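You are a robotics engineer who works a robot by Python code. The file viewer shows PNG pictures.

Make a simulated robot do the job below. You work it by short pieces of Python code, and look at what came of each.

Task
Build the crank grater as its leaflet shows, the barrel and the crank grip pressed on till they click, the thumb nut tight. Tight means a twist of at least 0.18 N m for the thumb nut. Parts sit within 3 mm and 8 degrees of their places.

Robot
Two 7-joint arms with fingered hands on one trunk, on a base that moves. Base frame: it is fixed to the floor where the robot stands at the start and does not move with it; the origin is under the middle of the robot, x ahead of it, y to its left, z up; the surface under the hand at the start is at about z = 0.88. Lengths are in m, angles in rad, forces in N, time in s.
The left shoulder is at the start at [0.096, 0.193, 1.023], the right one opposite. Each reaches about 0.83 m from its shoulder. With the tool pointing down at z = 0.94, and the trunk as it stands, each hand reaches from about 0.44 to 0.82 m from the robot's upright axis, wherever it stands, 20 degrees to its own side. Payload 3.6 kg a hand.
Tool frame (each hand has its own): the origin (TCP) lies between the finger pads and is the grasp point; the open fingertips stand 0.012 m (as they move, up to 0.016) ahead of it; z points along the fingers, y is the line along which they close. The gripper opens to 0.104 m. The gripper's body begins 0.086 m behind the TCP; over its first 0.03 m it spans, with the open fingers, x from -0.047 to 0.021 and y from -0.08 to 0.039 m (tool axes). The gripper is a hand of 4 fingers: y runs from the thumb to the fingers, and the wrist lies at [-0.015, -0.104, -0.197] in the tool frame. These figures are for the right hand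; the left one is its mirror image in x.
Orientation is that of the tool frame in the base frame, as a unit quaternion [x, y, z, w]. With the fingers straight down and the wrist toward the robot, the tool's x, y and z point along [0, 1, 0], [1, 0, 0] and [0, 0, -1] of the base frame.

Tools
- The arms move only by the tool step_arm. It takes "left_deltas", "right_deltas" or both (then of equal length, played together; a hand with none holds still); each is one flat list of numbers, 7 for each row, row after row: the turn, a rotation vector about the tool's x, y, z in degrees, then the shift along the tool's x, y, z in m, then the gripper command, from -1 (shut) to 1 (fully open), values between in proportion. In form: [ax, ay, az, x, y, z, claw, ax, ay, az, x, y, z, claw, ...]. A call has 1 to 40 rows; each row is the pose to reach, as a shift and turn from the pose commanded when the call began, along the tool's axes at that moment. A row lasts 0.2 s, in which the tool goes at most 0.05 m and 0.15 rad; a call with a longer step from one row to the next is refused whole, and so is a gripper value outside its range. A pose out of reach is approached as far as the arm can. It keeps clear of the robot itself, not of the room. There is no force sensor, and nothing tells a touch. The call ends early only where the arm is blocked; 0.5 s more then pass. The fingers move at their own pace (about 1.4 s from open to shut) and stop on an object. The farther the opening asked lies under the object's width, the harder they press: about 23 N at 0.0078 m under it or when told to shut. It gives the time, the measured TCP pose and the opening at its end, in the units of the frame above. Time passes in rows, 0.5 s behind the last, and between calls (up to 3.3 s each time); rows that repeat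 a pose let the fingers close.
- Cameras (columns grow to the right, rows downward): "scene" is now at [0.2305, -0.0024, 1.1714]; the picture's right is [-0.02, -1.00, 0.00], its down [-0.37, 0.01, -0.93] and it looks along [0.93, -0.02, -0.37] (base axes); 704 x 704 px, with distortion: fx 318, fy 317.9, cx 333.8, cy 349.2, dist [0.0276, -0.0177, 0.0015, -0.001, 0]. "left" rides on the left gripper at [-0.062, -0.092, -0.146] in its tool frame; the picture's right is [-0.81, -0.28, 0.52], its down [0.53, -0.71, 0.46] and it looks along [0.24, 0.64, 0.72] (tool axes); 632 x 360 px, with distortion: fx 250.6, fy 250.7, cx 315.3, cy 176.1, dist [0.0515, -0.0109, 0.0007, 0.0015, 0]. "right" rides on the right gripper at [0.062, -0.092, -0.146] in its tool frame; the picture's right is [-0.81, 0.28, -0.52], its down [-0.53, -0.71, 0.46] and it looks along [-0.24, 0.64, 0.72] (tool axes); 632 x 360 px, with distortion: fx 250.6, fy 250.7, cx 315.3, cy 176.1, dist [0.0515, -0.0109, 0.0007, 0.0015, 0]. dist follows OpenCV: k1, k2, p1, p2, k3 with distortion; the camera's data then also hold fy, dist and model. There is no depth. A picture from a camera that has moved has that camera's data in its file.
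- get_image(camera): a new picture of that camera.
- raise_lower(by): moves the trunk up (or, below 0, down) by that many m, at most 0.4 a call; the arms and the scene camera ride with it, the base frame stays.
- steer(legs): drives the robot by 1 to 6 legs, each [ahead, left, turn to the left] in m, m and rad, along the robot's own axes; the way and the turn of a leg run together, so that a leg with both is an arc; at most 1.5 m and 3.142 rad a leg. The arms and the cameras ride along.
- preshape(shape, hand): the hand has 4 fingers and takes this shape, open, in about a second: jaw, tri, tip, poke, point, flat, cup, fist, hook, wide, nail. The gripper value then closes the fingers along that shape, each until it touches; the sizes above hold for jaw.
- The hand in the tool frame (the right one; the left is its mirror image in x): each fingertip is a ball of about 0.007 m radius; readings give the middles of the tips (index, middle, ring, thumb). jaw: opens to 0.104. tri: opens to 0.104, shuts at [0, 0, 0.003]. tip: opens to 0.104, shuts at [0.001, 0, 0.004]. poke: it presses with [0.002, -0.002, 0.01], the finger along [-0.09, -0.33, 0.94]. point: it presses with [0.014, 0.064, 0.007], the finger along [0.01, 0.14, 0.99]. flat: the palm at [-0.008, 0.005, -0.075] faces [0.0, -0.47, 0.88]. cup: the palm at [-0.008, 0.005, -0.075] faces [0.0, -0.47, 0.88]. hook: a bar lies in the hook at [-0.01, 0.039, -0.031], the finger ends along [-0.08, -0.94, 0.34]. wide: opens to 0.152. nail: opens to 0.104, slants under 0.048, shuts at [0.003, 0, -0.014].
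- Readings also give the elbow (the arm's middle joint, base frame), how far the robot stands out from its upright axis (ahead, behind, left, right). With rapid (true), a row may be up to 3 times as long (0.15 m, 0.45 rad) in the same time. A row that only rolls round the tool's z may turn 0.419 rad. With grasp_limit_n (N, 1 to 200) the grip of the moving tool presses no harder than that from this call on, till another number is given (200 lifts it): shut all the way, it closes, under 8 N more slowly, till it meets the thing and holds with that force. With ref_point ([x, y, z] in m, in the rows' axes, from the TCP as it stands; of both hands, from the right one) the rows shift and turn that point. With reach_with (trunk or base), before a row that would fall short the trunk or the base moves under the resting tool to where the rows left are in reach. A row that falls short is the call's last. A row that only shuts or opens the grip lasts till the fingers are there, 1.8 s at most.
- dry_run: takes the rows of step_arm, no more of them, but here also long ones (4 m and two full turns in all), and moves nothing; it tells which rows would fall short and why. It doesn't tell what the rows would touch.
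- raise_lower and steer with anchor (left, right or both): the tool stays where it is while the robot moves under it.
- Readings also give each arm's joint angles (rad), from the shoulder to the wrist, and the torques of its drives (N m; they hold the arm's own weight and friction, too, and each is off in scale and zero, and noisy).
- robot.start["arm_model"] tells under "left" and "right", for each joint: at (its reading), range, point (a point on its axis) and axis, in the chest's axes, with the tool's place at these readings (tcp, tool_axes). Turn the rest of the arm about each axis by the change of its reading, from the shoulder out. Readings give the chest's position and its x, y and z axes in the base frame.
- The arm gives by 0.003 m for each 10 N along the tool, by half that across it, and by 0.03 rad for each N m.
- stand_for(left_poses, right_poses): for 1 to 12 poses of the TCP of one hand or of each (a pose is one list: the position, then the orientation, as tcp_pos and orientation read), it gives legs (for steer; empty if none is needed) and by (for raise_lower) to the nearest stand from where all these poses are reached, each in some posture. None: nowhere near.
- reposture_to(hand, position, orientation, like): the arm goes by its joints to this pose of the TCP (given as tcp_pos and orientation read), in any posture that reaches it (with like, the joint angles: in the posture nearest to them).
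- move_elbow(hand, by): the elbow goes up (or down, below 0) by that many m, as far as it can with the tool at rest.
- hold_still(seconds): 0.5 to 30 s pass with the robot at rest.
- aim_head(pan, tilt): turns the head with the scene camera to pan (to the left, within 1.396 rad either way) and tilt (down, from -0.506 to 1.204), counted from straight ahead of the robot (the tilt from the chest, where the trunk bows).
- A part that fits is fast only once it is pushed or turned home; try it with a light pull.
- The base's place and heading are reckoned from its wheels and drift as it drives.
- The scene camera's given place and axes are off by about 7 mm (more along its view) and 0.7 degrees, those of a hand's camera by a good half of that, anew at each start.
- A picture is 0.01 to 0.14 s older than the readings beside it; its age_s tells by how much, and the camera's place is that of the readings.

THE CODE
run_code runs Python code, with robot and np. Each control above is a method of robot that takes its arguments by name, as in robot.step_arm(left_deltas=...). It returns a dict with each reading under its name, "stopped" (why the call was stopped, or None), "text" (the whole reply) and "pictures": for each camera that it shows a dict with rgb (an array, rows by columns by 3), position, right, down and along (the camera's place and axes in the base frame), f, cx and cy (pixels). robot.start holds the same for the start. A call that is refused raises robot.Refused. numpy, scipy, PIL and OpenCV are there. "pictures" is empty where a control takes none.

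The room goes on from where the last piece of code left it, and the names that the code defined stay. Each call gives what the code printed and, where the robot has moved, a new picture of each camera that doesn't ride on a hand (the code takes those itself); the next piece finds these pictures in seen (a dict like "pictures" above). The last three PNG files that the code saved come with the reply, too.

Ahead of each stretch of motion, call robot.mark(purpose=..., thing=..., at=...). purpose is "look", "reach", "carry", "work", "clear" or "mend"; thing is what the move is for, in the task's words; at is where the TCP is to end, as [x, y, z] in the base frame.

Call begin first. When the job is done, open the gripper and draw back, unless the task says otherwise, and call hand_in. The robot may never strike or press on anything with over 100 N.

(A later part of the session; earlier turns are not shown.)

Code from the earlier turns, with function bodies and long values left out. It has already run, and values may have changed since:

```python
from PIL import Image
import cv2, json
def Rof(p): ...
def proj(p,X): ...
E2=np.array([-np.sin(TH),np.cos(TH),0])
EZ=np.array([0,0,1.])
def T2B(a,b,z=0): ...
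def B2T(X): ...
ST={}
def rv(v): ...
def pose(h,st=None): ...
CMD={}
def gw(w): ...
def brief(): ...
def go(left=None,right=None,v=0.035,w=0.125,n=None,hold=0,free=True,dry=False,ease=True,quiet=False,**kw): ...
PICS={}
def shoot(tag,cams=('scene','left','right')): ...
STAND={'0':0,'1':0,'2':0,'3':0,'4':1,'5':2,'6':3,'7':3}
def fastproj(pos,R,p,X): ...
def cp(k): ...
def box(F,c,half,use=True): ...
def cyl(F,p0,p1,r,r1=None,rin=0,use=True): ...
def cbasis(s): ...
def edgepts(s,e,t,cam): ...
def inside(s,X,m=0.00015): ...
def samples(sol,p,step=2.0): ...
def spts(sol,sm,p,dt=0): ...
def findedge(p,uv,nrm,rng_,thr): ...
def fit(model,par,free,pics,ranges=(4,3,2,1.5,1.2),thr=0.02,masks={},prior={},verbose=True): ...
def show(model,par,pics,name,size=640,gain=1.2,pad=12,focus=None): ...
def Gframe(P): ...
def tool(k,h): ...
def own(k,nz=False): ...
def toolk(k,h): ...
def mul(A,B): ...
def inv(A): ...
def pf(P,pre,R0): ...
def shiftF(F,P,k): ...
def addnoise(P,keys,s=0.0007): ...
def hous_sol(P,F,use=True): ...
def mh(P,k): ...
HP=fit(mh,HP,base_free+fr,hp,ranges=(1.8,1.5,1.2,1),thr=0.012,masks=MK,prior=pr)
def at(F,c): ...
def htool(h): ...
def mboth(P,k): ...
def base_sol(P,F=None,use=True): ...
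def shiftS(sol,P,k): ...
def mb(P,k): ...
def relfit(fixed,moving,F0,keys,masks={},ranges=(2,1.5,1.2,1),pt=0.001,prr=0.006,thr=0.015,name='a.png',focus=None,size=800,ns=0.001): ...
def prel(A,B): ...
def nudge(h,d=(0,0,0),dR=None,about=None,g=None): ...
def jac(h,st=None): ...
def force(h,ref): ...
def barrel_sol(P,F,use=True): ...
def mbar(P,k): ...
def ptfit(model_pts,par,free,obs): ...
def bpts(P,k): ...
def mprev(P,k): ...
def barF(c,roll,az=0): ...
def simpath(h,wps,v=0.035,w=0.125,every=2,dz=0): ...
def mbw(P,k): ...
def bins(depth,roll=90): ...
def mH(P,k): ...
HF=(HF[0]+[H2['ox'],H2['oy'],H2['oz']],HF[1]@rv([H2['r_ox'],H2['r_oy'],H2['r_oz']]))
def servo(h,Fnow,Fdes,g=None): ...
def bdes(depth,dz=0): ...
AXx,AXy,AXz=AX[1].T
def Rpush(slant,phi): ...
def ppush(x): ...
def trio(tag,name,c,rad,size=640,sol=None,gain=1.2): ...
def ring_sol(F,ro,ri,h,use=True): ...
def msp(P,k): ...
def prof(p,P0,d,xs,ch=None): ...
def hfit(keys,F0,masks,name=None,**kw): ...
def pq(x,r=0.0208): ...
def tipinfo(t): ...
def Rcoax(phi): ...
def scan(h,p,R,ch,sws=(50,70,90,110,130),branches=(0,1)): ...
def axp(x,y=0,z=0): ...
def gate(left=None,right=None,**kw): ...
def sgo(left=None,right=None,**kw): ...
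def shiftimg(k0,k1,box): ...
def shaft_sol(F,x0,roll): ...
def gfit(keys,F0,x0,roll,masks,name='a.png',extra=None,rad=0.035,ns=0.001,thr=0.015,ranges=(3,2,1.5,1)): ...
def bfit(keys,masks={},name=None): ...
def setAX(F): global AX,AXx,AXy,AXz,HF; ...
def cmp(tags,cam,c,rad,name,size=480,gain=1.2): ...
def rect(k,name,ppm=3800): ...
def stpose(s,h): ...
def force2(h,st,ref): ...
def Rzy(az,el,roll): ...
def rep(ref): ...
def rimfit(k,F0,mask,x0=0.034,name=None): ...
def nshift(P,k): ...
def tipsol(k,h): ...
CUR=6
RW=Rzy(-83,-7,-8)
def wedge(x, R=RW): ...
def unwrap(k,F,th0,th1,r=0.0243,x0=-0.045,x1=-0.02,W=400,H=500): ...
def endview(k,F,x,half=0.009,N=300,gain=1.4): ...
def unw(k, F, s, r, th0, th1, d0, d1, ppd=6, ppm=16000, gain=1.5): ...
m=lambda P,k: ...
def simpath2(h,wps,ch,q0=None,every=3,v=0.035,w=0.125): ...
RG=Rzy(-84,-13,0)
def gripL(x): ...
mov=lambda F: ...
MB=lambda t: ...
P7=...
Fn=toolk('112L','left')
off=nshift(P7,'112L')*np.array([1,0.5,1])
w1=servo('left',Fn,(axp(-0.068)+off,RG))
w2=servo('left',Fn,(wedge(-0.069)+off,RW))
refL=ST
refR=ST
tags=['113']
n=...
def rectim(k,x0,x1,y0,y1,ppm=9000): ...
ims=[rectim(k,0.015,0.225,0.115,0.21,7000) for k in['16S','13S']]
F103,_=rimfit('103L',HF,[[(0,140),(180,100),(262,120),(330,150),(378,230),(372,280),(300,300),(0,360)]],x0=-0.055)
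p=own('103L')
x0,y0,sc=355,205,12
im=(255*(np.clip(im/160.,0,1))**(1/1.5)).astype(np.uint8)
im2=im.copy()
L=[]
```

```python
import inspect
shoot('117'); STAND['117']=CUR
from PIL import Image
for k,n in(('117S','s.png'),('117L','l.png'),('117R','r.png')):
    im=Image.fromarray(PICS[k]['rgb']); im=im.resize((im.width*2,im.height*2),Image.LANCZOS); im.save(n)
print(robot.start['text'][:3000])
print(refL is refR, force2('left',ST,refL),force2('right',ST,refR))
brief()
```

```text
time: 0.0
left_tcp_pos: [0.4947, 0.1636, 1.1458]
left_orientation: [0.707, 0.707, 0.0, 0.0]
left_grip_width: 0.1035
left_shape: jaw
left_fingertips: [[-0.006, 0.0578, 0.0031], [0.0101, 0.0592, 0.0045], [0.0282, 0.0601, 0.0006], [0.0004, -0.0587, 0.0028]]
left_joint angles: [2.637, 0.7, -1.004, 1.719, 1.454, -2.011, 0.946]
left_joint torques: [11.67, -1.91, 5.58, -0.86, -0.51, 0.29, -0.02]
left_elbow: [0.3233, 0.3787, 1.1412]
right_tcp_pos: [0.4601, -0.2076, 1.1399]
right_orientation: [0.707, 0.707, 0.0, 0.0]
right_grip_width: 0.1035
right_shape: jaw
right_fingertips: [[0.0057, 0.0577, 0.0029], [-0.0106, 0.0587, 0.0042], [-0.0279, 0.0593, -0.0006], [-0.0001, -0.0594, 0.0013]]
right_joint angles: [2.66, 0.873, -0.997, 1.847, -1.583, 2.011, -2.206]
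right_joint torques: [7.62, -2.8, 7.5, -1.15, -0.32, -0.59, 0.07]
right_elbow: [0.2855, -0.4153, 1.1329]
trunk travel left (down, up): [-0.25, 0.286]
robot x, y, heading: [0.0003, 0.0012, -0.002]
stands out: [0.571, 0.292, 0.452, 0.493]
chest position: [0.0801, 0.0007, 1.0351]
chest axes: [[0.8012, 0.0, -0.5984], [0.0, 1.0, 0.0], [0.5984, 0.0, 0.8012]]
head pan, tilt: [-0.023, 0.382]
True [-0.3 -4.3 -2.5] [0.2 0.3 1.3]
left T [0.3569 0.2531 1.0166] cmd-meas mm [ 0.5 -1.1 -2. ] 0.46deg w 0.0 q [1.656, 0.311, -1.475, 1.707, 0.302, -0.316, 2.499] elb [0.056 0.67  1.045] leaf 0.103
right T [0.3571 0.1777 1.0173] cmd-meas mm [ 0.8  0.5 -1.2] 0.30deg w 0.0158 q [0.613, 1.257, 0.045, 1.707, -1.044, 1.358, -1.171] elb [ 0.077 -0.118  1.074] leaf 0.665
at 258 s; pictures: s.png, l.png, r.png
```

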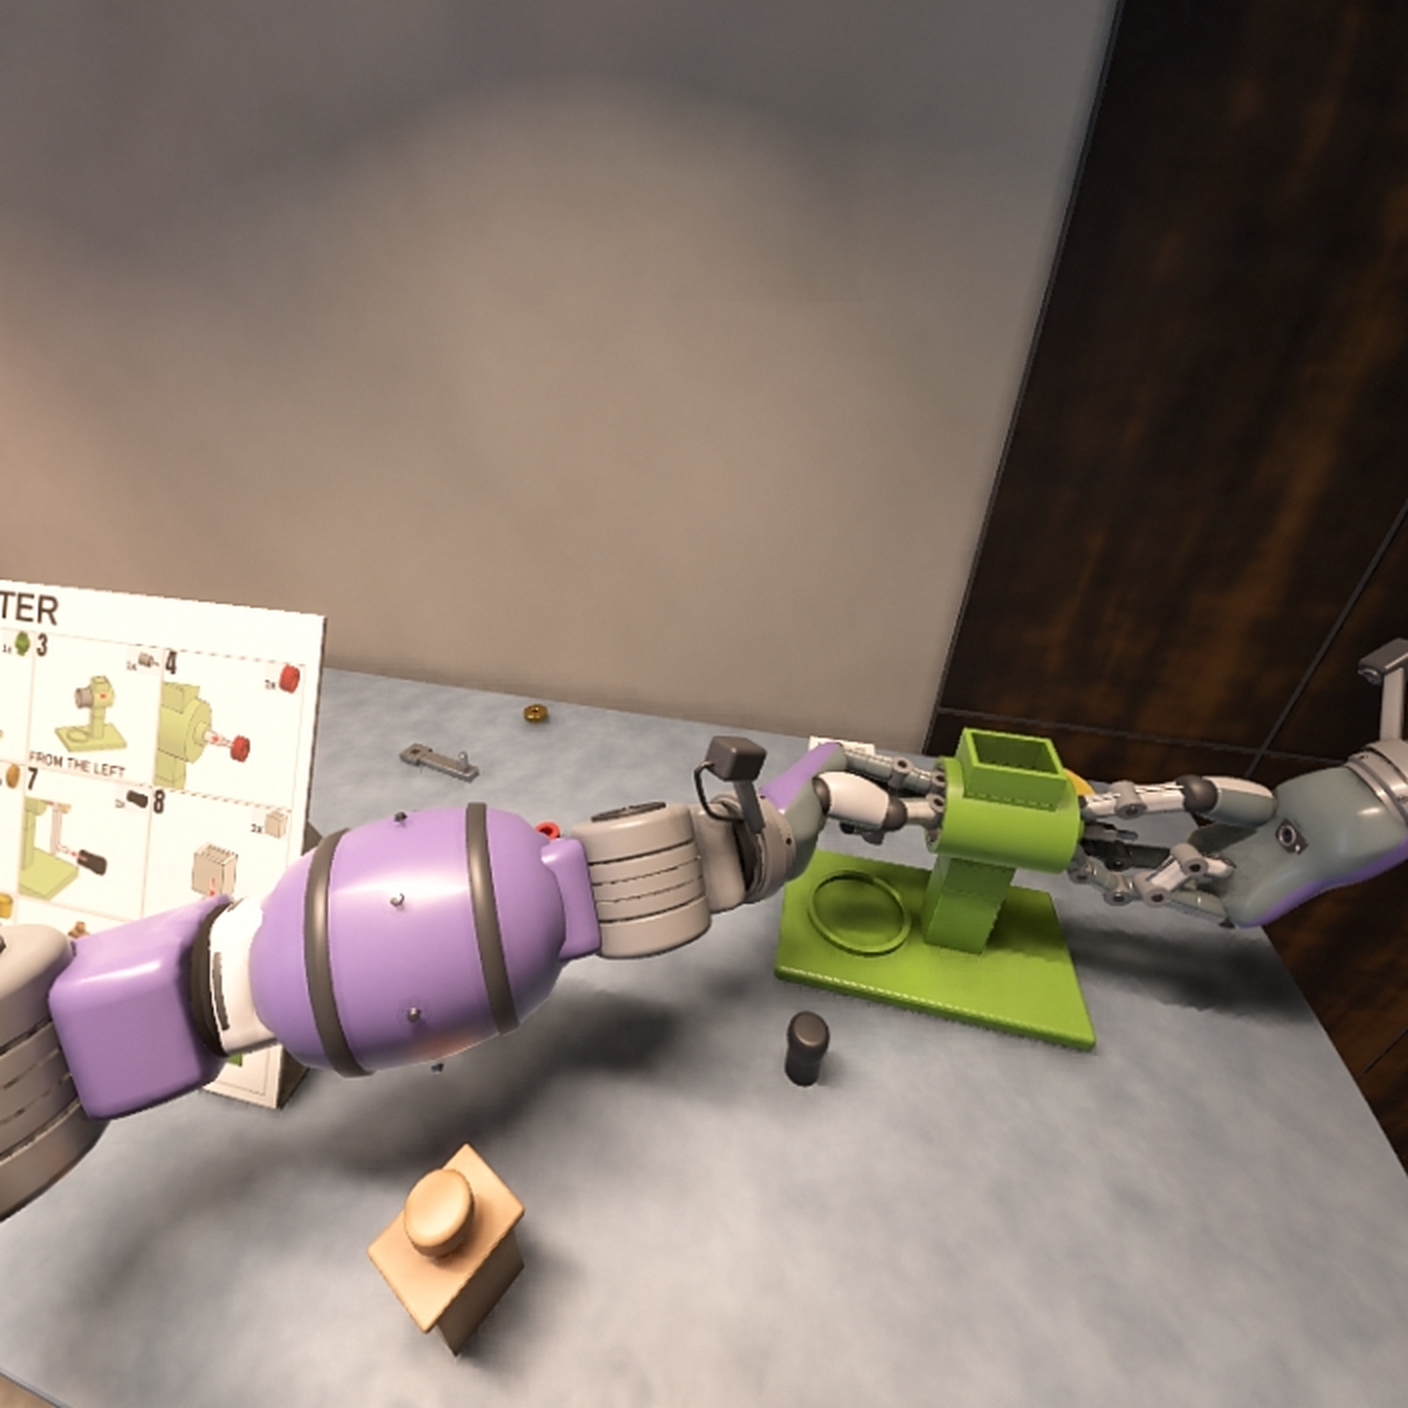

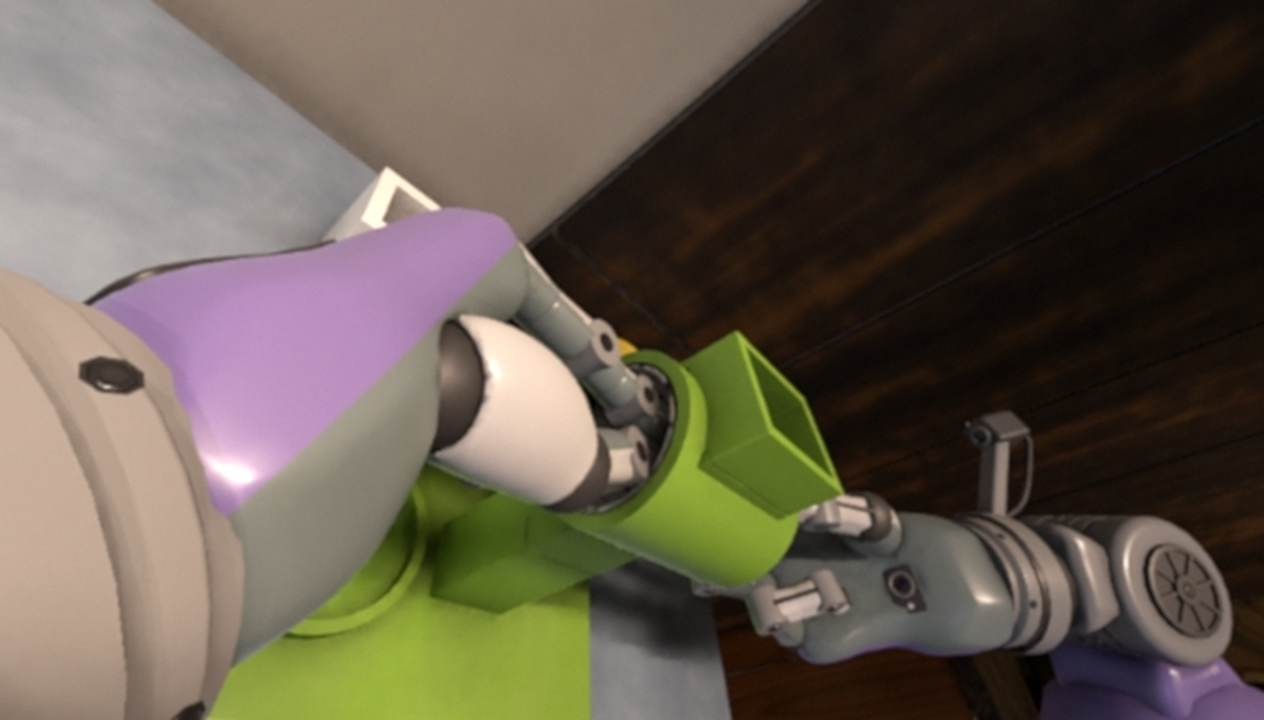

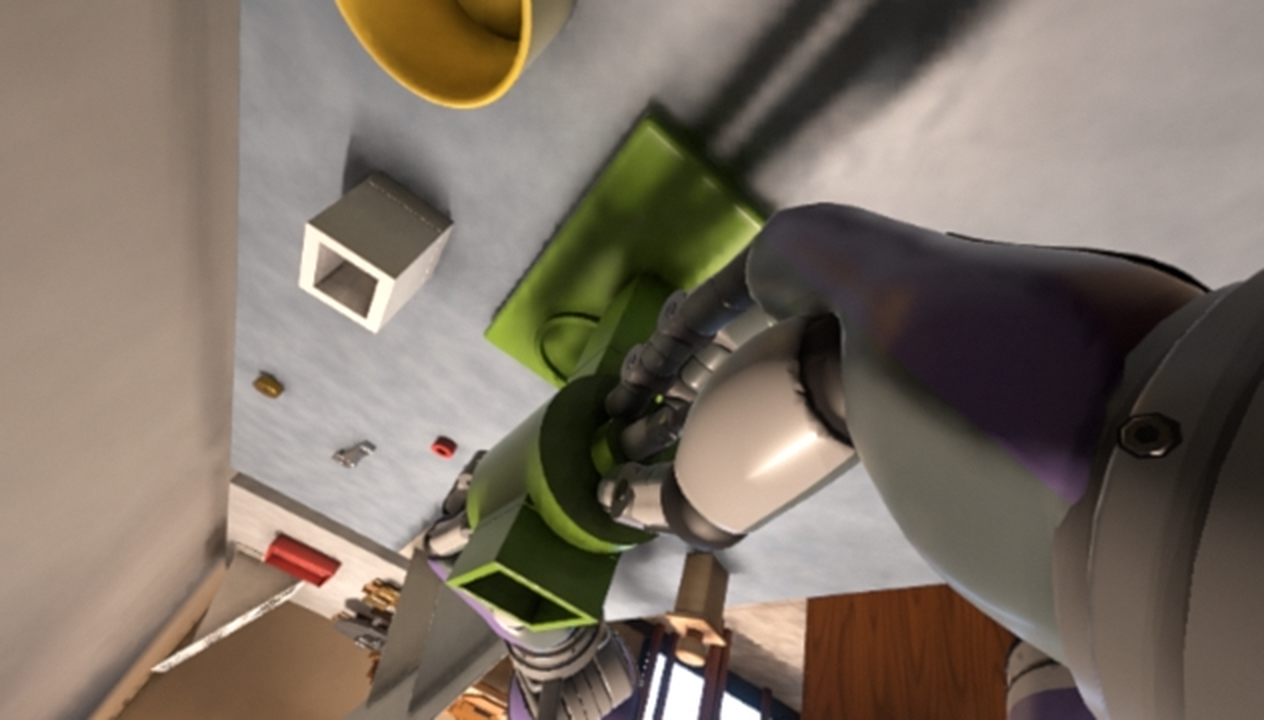

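```python
for k in sorted([k for k in PICS if k.endswith('L') and k[:-1].isdigit()],key=lambda s:int(s[:-1]))[-45:]:
    st=PICS[k]['st']; print(k,round(st['time'],1),B2T(np.array(st['left_tcp_pos'])),st['left_grip_width'],B2T(np.array(st['right_tcp_pos'])),st['right_grip_width'])
```

```text
73L 177.1 [0.3582 0.2477 1.0162] 0.0002 [0.3559 0.179  1.0186] 0.022
74L 178.0 [0.3589 0.2462 1.0143] 0.0002 [0.3559 0.1791 1.0185] 0.0224
75L 178.9 [0.3597 0.2439 1.015 ] 0.0002 [0.356  0.1793 1.0188] 0.0221
76L 179.6 [0.3601 0.2438 1.0151] 0.0002 [0.3563 0.1795 1.0188] 0.022
77L 180.2 [0.3602 0.2443 1.0141] 0.0002 [0.3566 0.1799 1.0186] 0.0226
78L 181.4 [0.3577 0.2456 1.0155] 0.0002 [0.355  0.179  1.0179] 0.0214
79L 182.9 [0.3581 0.2605 1.0158] 0.0002 [0.355  0.179  1.0178] 0.0213
80L 186.5 [0.3582 0.2607 1.0158] 0.0002 [0.3568 0.1588 1.0198] 0.0037
81L 187.3 [0.3581 0.2605 1.0159] 0.0002 [0.3548 0.163  1.0197] 0.0034
82L 188.6 [0.3577 0.2851 1.0148] 0.0002 [0.3545 0.1646 1.0193] 0.0008
83L 189.3 [0.3579 0.2852 1.0146] 0.0002 [0.3554 0.1667 1.0191] 0.0009
84L 191.9 [0.3578 0.2851 1.0147] 0.0002 [0.3551 0.1357 1.021 ] 0.0241
85L 195.5 [0.3578 0.285  1.0147] 0.0002 [0.3557 0.1684 1.0116] 0.0001
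86L 199.1 [0.3566 0.2691 1.0138] 0.0002 [0.3563 0.1789 1.017 ] 0.0364
87L 200.2 [0.3572 0.2595 1.0144] 0.0002 [0.3559 0.1779 1.016 ] 0.0157
88L 201.0 [0.3562 0.2536 1.0147] 0.0002 [0.3559 0.1784 1.0163] 0.0156
89L 201.7 [0.3559 0.2499 1.0138] 0.0002 [0.3561 0.1798 1.0159] 0.0155
90L 202.3 [0.3577 0.2483 1.0142] 0.0002 [0.3565 0.1798 1.0158] 0.0145
91L 202.9 [0.3582 0.2455 1.016 ] 0.0002 [0.3578 0.1798 1.0155] 0.0145
92L 203.6 [0.3558 0.2447 1.015 ] 0.0002 [0.3579 0.1799 1.0156] 0.0145
93L 204.5 [0.3572 0.2436 1.0137] 0.0002 [0.3579 0.1799 1.0156] 0.0146
94L 205.2 [0.359  0.2426 1.0152] 0.0002 [0.3582 0.18   1.0156] 0.0147
95L 207.2 [0.3564 0.2582 1.0156] 0.0002 [0.3577 0.1801 1.0158] 0.0143
96L 211.4 [0.3564 0.2587 1.0155] 0.0002 [0.3558 0.1625 1.0175] 0.0028
97L 212.1 [0.3565 0.2586 1.0155] 0.0002 [0.3545 0.1641 1.0164] 0.0028
98L 213.8 [0.355  0.2916 1.0189] 0.0243 [0.3558 0.1665 1.0159] 0.0026
99L 217.8 [0.3549 0.2914 1.0189] 0.0753 [0.3551 0.1375 1.0157] 0.0
100L 219.6 [0.3551 0.293  1.0187] 0.0673 [0.3574 0.1664 1.0122] 0.0
101L 222.7 [0.3551 0.2933 1.0188] 0.049 [0.3575 0.1663 1.0121] 0.0
102L 229.9 [0.3555 0.2883 1.0191] 0.0467 [0.3574 0.1663 1.0121] 0.0
103L 235.5 [0.3542 0.3431 1.0186] 0.0456 [0.357  0.1771 1.0176] 0.0361
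104L 236.8 [0.3574 0.329  1.0181] 0.0445 [0.357  0.1768 1.0177] 0.0361
105L 238.6 [0.3582 0.3228 1.0199] 0.0446 [0.3568 0.1766 1.0173] 0.0361
106L 239.9 [0.3593 0.3278 1.0184] 0.0426 [0.3562 0.1758 1.0179] 0.0361
107L 241.8 [0.36   0.318  1.0201] 0.0421 [0.3564 0.1762 1.0179] 0.0361
108L 243.6 [0.3574 0.3064 1.0195] 0.0423 [0.3564 0.1762 1.0178] 0.0361
109L 245.5 [0.359  0.2931 1.0185] 0.0416 [0.3563 0.1762 1.0178] 0.0361
110L 247.1 [0.3579 0.2845 1.0196] 0.0416 [0.3562 0.1762 1.0179] 0.0361
111L 249.8 [0.3556 0.3137 1.0198] 0.0624 [0.3564 0.1762 1.0178] 0.0361
112L 250.5 [0.3555 0.3136 1.02  ] 0.0493 [0.3571 0.1774 1.0178] 0.023
113L 254.4 [0.3568 0.2744 1.0156] 0.0 [0.3571 0.1776 1.0174] 0.0157
114L 255.9 [0.358  0.2655 1.0143] 0.0 [0.3571 0.1776 1.0173] 0.0158
115L 257.3 [0.3575 0.2581 1.0139] 0.0 [0.3571 0.1777 1.0173] 0.0158
116L 258.4 [0.3569 0.2531 1.0166] 0.0 [0.3571 0.1777 1.0173] 0.0158
117L 258.4 [0.3569 0.2531 1.0166] 0.0 [0.3571 0.1777 1.0173] 0.0158
at 258 s; pictures: none, as the robot has not moved
```

```python
cmp(['88','90','95','114','115','117'],'L',axp(-0.035),0.04,'a.png',size=520,gain=1.3)
for t in ['87','88','89','90','91','92','93','94','95']:
    st=PICS[t+'L']['st']; print(t,B2T(np.array(st['left_tcp_pos'])),force2('left',st,PICS['86L']['st']))
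for t in ['114','115','116']:
    st=PICS[t+'L']['st']; print(t,B2T(np.array(st['left_tcp_pos'])),force2('left',st,refL),force2('right',st,refR))
```

```text
87 [0.3572 0.2595 1.0144] [-1.5  1.5  0.7]
88 [0.3562 0.2536 1.0147] [ 0.1 -0.3  0.3]
89 [0.3559 0.2499 1.0138] [-1.3  1.5  0.4]
90 [0.3577 0.2483 1.0142] [-0.3 -2.5 -0.4]
91 [0.3582 0.2455 1.016 ] [ 0.9 -6.8 -1.4]
92 [0.3558 0.2447 1.015 ] [  1.8 -10.9  -2.3]
93 [0.3572 0.2436 1.0137] [  5.5 -21.6  -2.1]
94 [0.359  0.2426 1.0152] [  6.2 -28.8  -2.5]
95 [0.3564 0.2582 1.0156] [-2.4  2.  -0.4]
114 [0.358  0.2655 1.0143] [-0.4 -0.8 -0.5] [ 0.  -0.3  0.6]
115 [0.3575 0.2581 1.0139] [-0.5 -1.5 -0.6] [ 0.4 -0.5  1.1]
116 [0.3569 0.2531 1.0166] [-0.3 -4.3 -2.5] [0.2 0.3 1.3]
at 258 s; pictures: a.png
```

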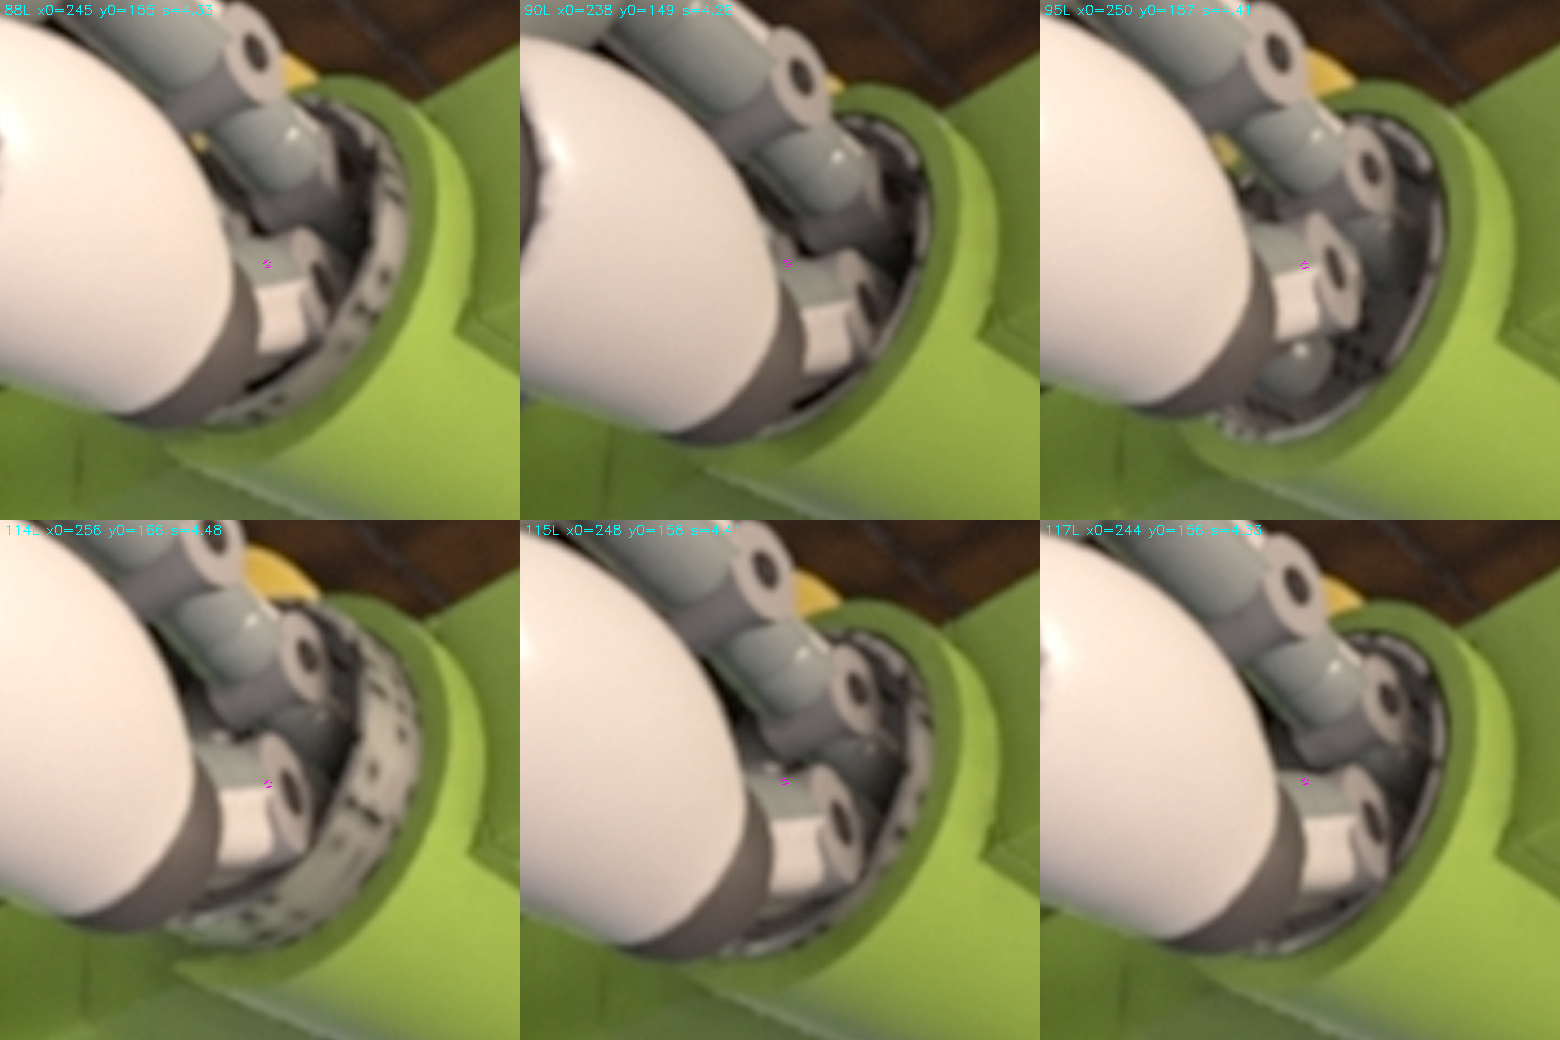

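```python
robot.mark(purpose='work',thing='barrel',at=[float(x) for x in wedge(-0.035)])
def press_step(dl,dr,tag):
    sgo(left=[nudge('left',AXx*dl)],right=[nudge('right',-AXx*dr)],free=False,n=2,hold=0,quiet=True,grasp_limit_n=15)
    shoot(tag); STAND[tag]=CUR
    FL=force2('left',ST,refL); FR=force2('right',ST,refR)
    print(tag,B2T(pose('left')[0]),FL,B2T(pose('right')[0]),FR,ST['right_grip_width'])
    return -FL[1],FR[1]
FL,FR=press_step(0.006,0.002,'118')
FL,FR=press_step(0.005,max(0,(FL+6-FR)/3300),'119')
cmp(['117','118','119'],'L',axp(-0.035),0.04,'a.png',size=520,gain=1.3)
```

```text
118 [0.3571 0.2488 1.0151] [ 0.5 -8.  -1.3] [0.3568 0.1771 1.017 ] [1.8 3.3 1.4] 0.0162
119 [0.3577 0.2478 1.0148] [  0.8 -12.6  -1.5] [0.3568 0.1776 1.0167] [2.7 9.2 1.9] 0.0159
at 260 s; pictures: scene, a.png
```

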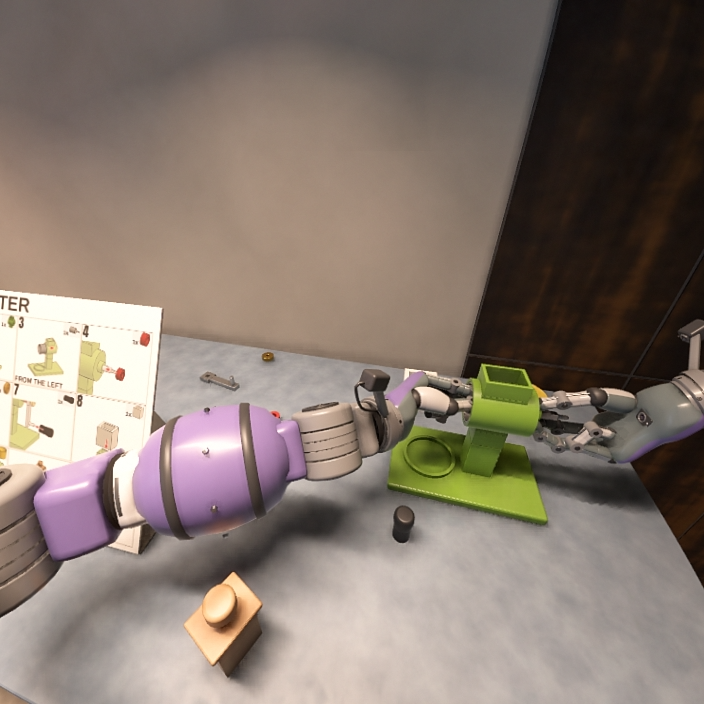

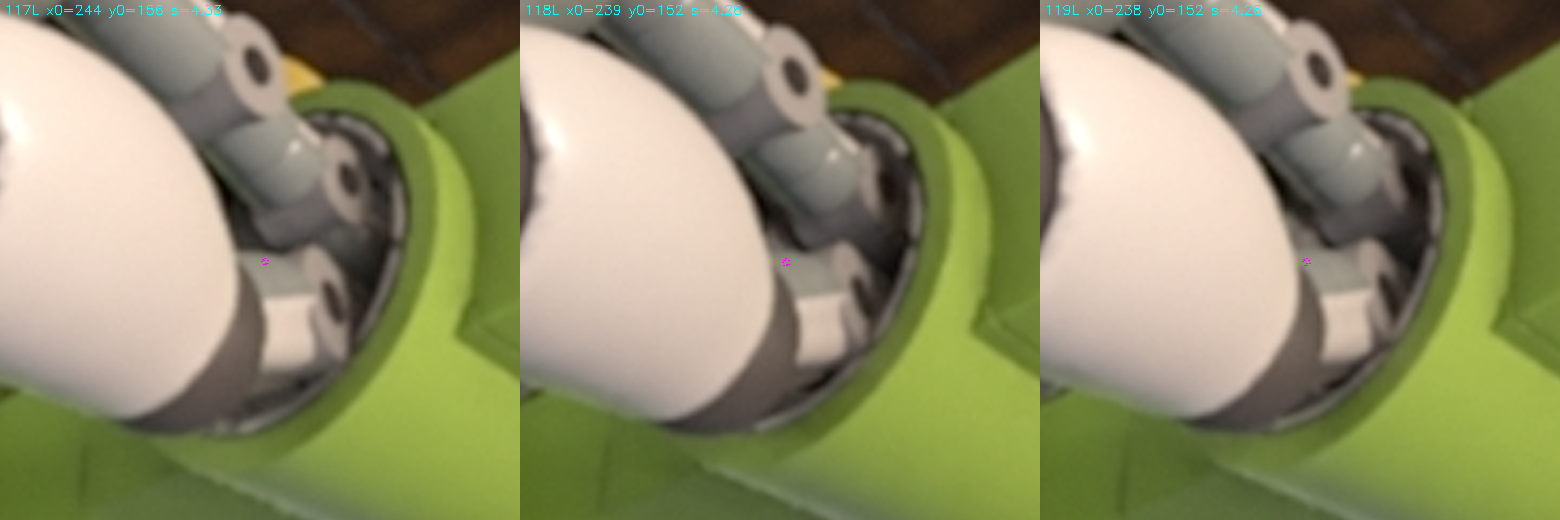

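```python
for t in ['120','121','122','123']:
    FL,FR=press_step(0.005,max(0,(FL+6-FR)/3300),t)
    if FL>42: break
cmp(['119','120','121','122',t],'L',axp(-0.035),0.04,'a.png',size=520,gain=1.3)
```

```text
120 [0.3588 0.2463 1.0148] [  2.3 -19.   -1.5] [0.3567 0.1792 1.0172] [ 1.5 14.9  1.8] 0.0164
121 [0.3599 0.2443 1.0162] [  3.8 -26.3  -2.2] [0.3572 0.1796 1.0169] [ 2.5 21.5  3.1] 0.0172
122 [0.3599 0.243  1.0156] [  6.7 -34.   -2.4] [0.3595 0.1789 1.0164] [ 3.  28.4  1. ] 0.0169
123 [0.3603 0.2416 1.0153] [  9.5 -43.7  -3.8] [0.3598 0.179  1.0164] [ 4.2 35.1  1.5] 0.0174
at 263 s; pictures: scene, a.png
```

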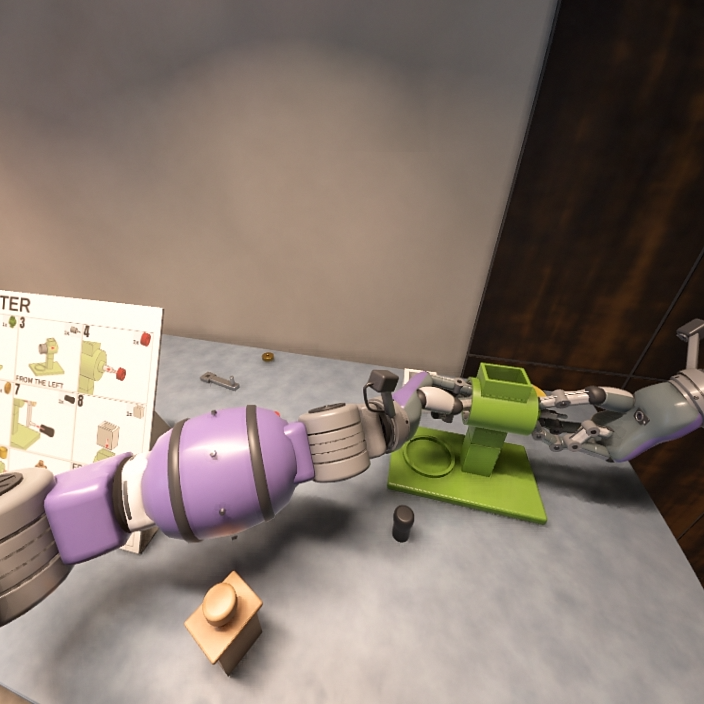

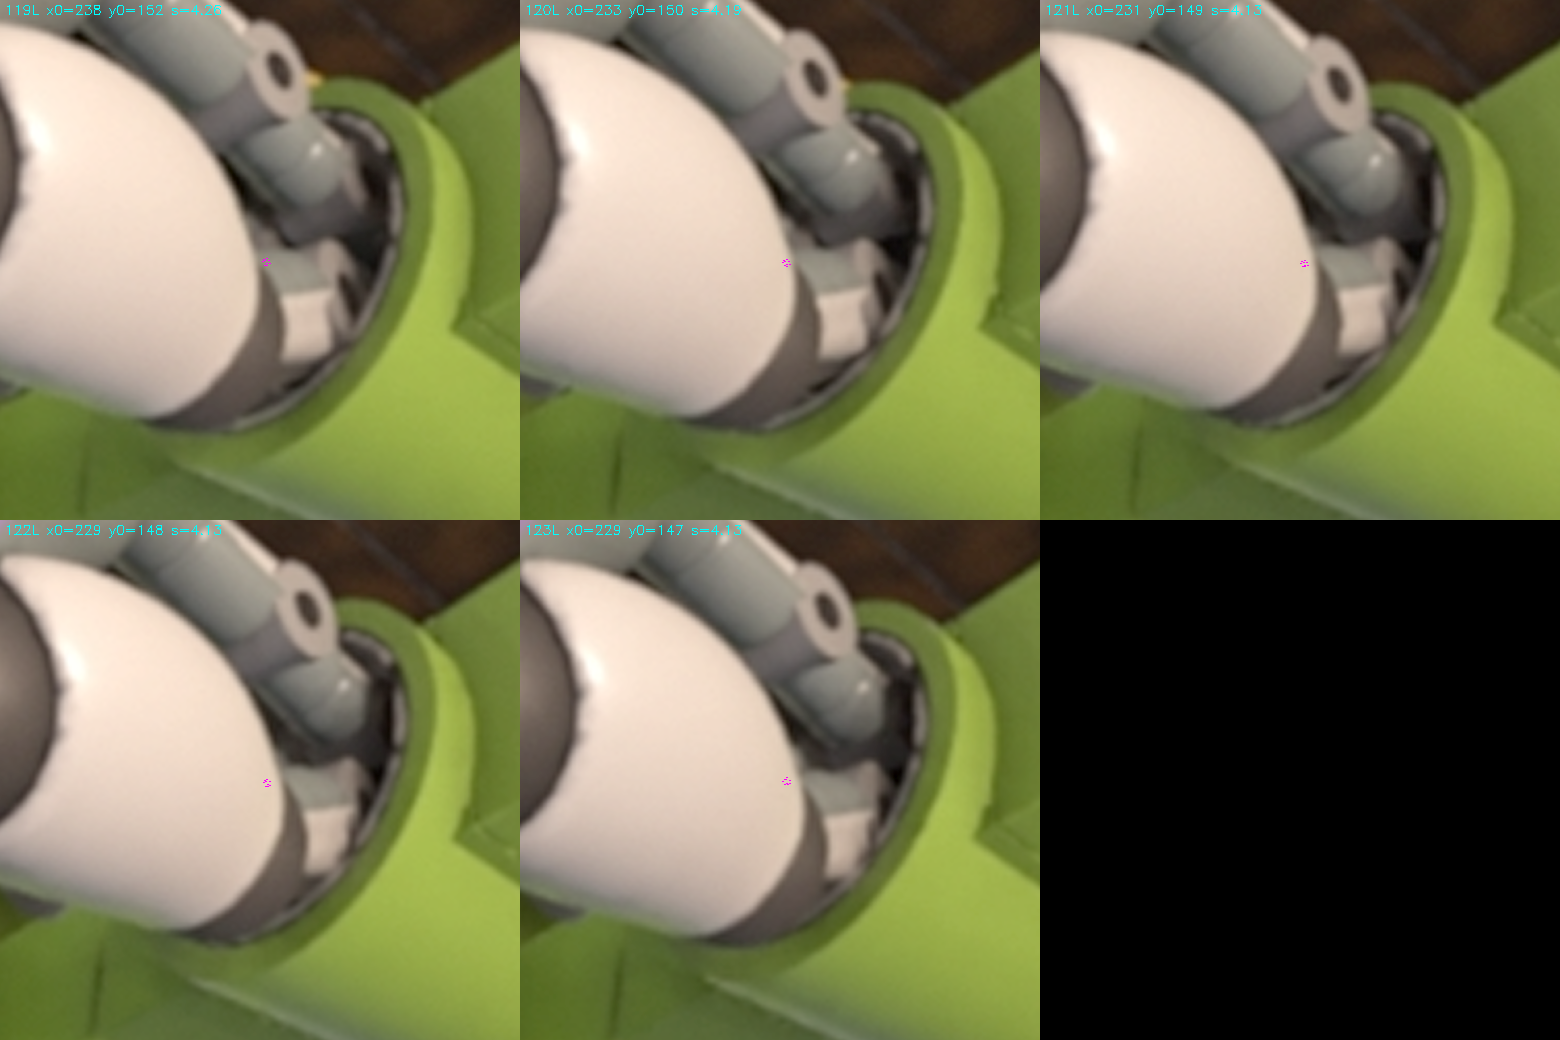

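```python
print(B2T(CMD['left'][0]),B2T(CMD['right'][0]))
pl=np.array(PICS['115L']['st']['left_tcp_pos'])+EZ*0.001; pr=np.array(PICS['117L']['st']['right_tcp_pos'])
robot.mark(purpose='clear',thing='barrel',at=[float(x) for x in pl])
pl0=CMD['left'][0]; pr0=CMD['right'][0]
sgo(left=[(pl0*0.35+pl*0.65,CMD['left'][1],-1),(pl-AXx*0.004,CMD['left'][1],-1)],right=[(pr,CMD['right'][1],-1),(pr,CMD['right'][1],-1)],free=False,n=6,grasp_limit_n=15)
shoot('124'); STAND['124']=CUR; rep(refL)
cmp(['95','124','79'],'L',axp(-0.035),0.04,'a.png',size=620,gain=1.3)
```

```text
[0.3571 0.221  1.0144] [0.3581 0.1961 1.0162]
left T [0.3573 0.2623 1.0169] cmd-meas mm [ 0.3 -0.2 -2. ] 0.26deg w 0.0 q [1.656, 0.33, -1.47, 1.71, 0.34, -0.298, 2.461] elb [0.054 0.675 1.045] leaf 0.100
right T [0.3568 0.1785 1.0167] cmd-meas mm [ 0.3 -0.8  0.6] 0.21deg w 0.0163 q [0.604, 1.258, 0.052, 1.712, -1.038, 1.353, -1.169] elb [ 0.077 -0.119  1.073] leaf 0.665
   left [0.3573 0.2623 1.0169] F [-1.   0.4  0.1] w 0.0
   right [0.3568 0.1785 1.0167] F [-2.2 -2.3  1.7] w 0.0163
at 267 s; pictures: scene, a.png
```

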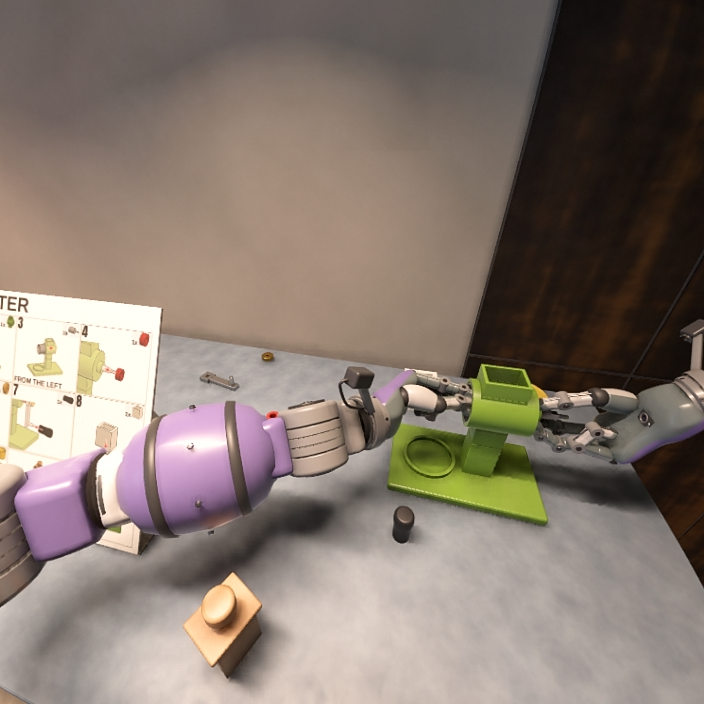

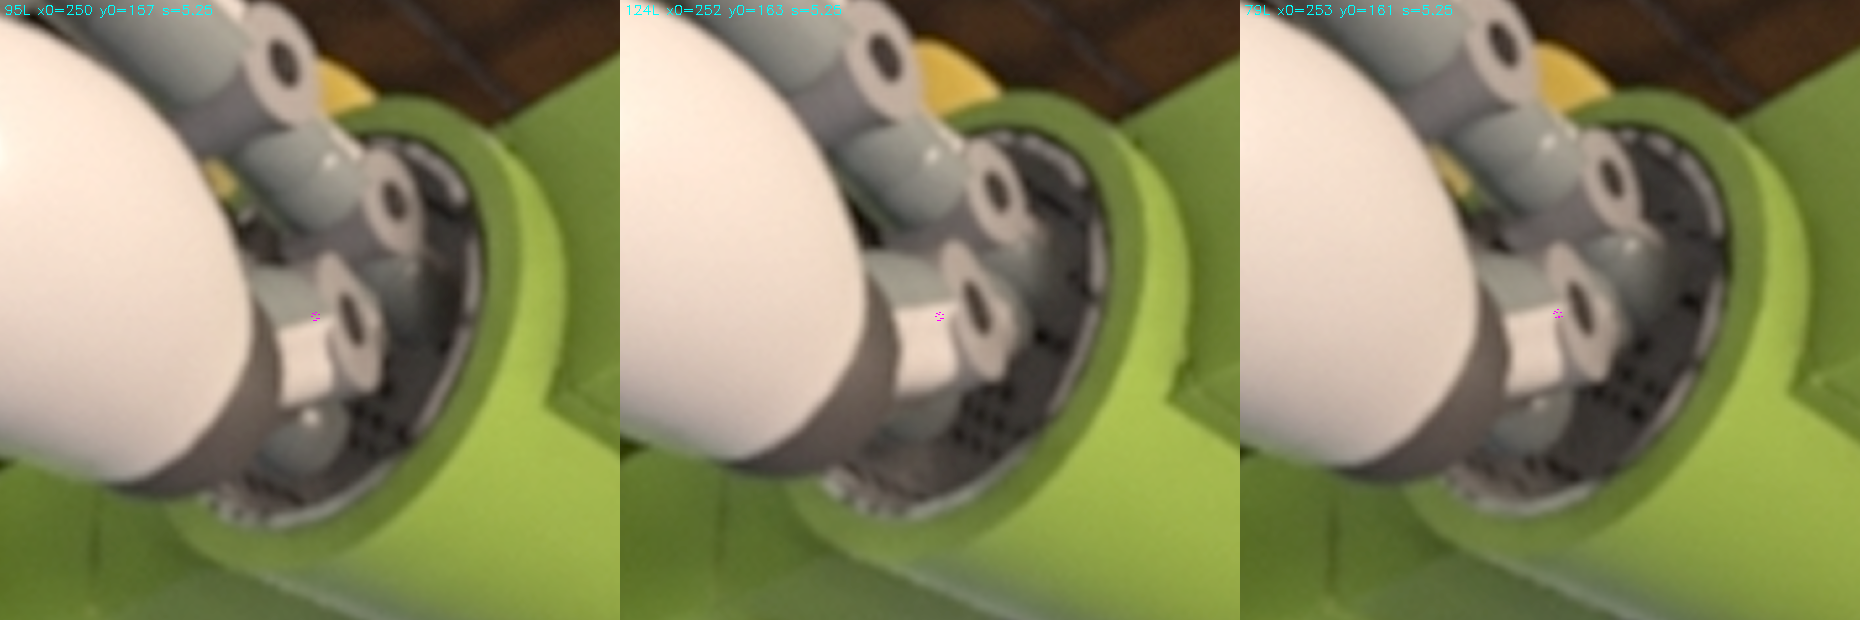

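```python
p0,R0=CMD['right']
tgt=axp(0.0545+0.0185)-EZ*0.0
print(B2T(p0),B2T(axp(0.0545)),B2T(np.array(PICS['96L']['st']['right_tcp_pos'])))
robot.mark(purpose='work',thing='barrel',at=[float(x) for x in p0+AXx*0.016])
sgo(right=[nudge('right',g=gw(0.034))],free=False,n=1,quiet=True,grasp_limit_n=6)
sgo(right=[(p0+AXx*0.016+EZ*0.0005,R0,gw(0.030))],free=False,n=3,quiet=True,grasp_limit_n=6)
shoot('125'); STAND['125']=CUR
sgo(right=[nudge('right',g=-1)],free=False,n=1,quiet=True,grasp_limit_n=6)
shoot('126'); STAND['126']=CUR; rep(refL); ref2=ST
trio('126','a.png',axp(0.06),0.04)
```

```text
[0.3571 0.1777 1.0173] [0.3554 0.1774 1.0175] [0.3558 0.1625 1.0175]
   left [0.3581 0.2612 1.0161] F [-2.5  1.7 -0.2] w 0.0
   right [0.3559 0.1607 1.0176] F [ 0.2  0.4 -1.3] w 0.0018
at 271 s; pictures: scene, a.png
```

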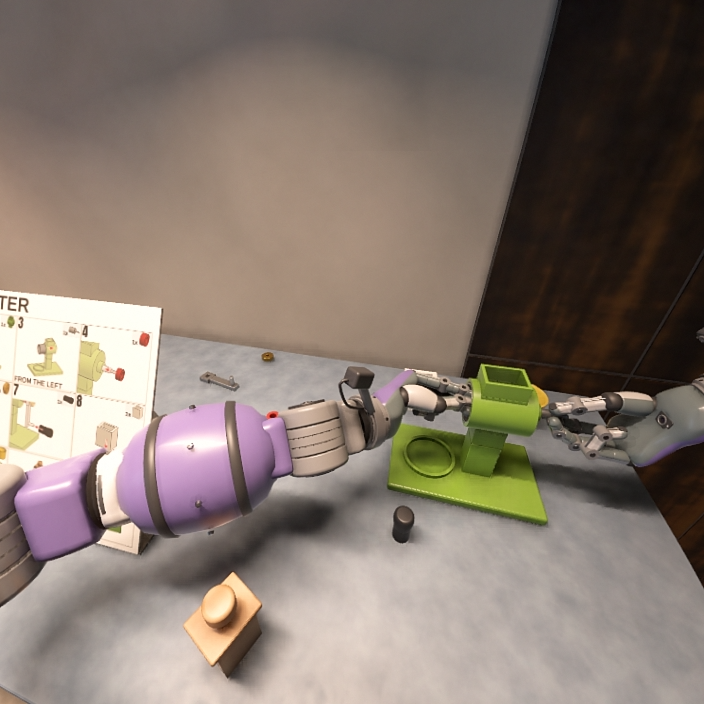

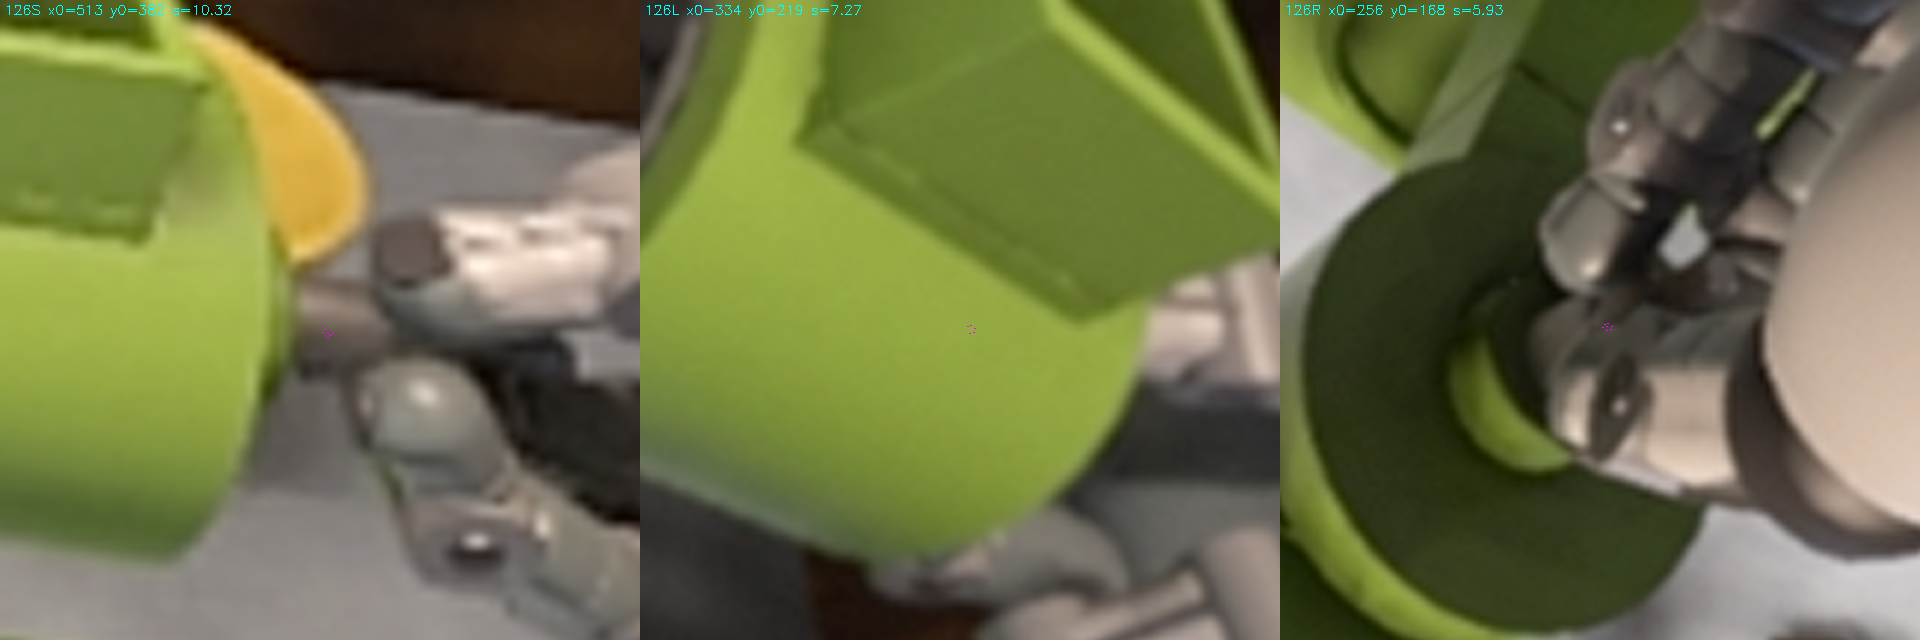

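```python
sgo(right=[nudge('right',-AXx*0.0035)],free=False,n=2,quiet=True,grasp_limit_n=6)
shoot('127'); STAND['127']=CUR; rep(ref2)
cmp(['124','126','127'],'L',axp(-0.035),0.04,'a.png',size=620,gain=1.3)
```

```text
left [0.3579 0.2611 1.0161] F [ 1.2 -1.1  0.7] w 0.0
   right [0.356  0.1639 1.0189] F [-0.1  0.2 -0.2] w 0.0
at 272 s; pictures: scene, a.png
```

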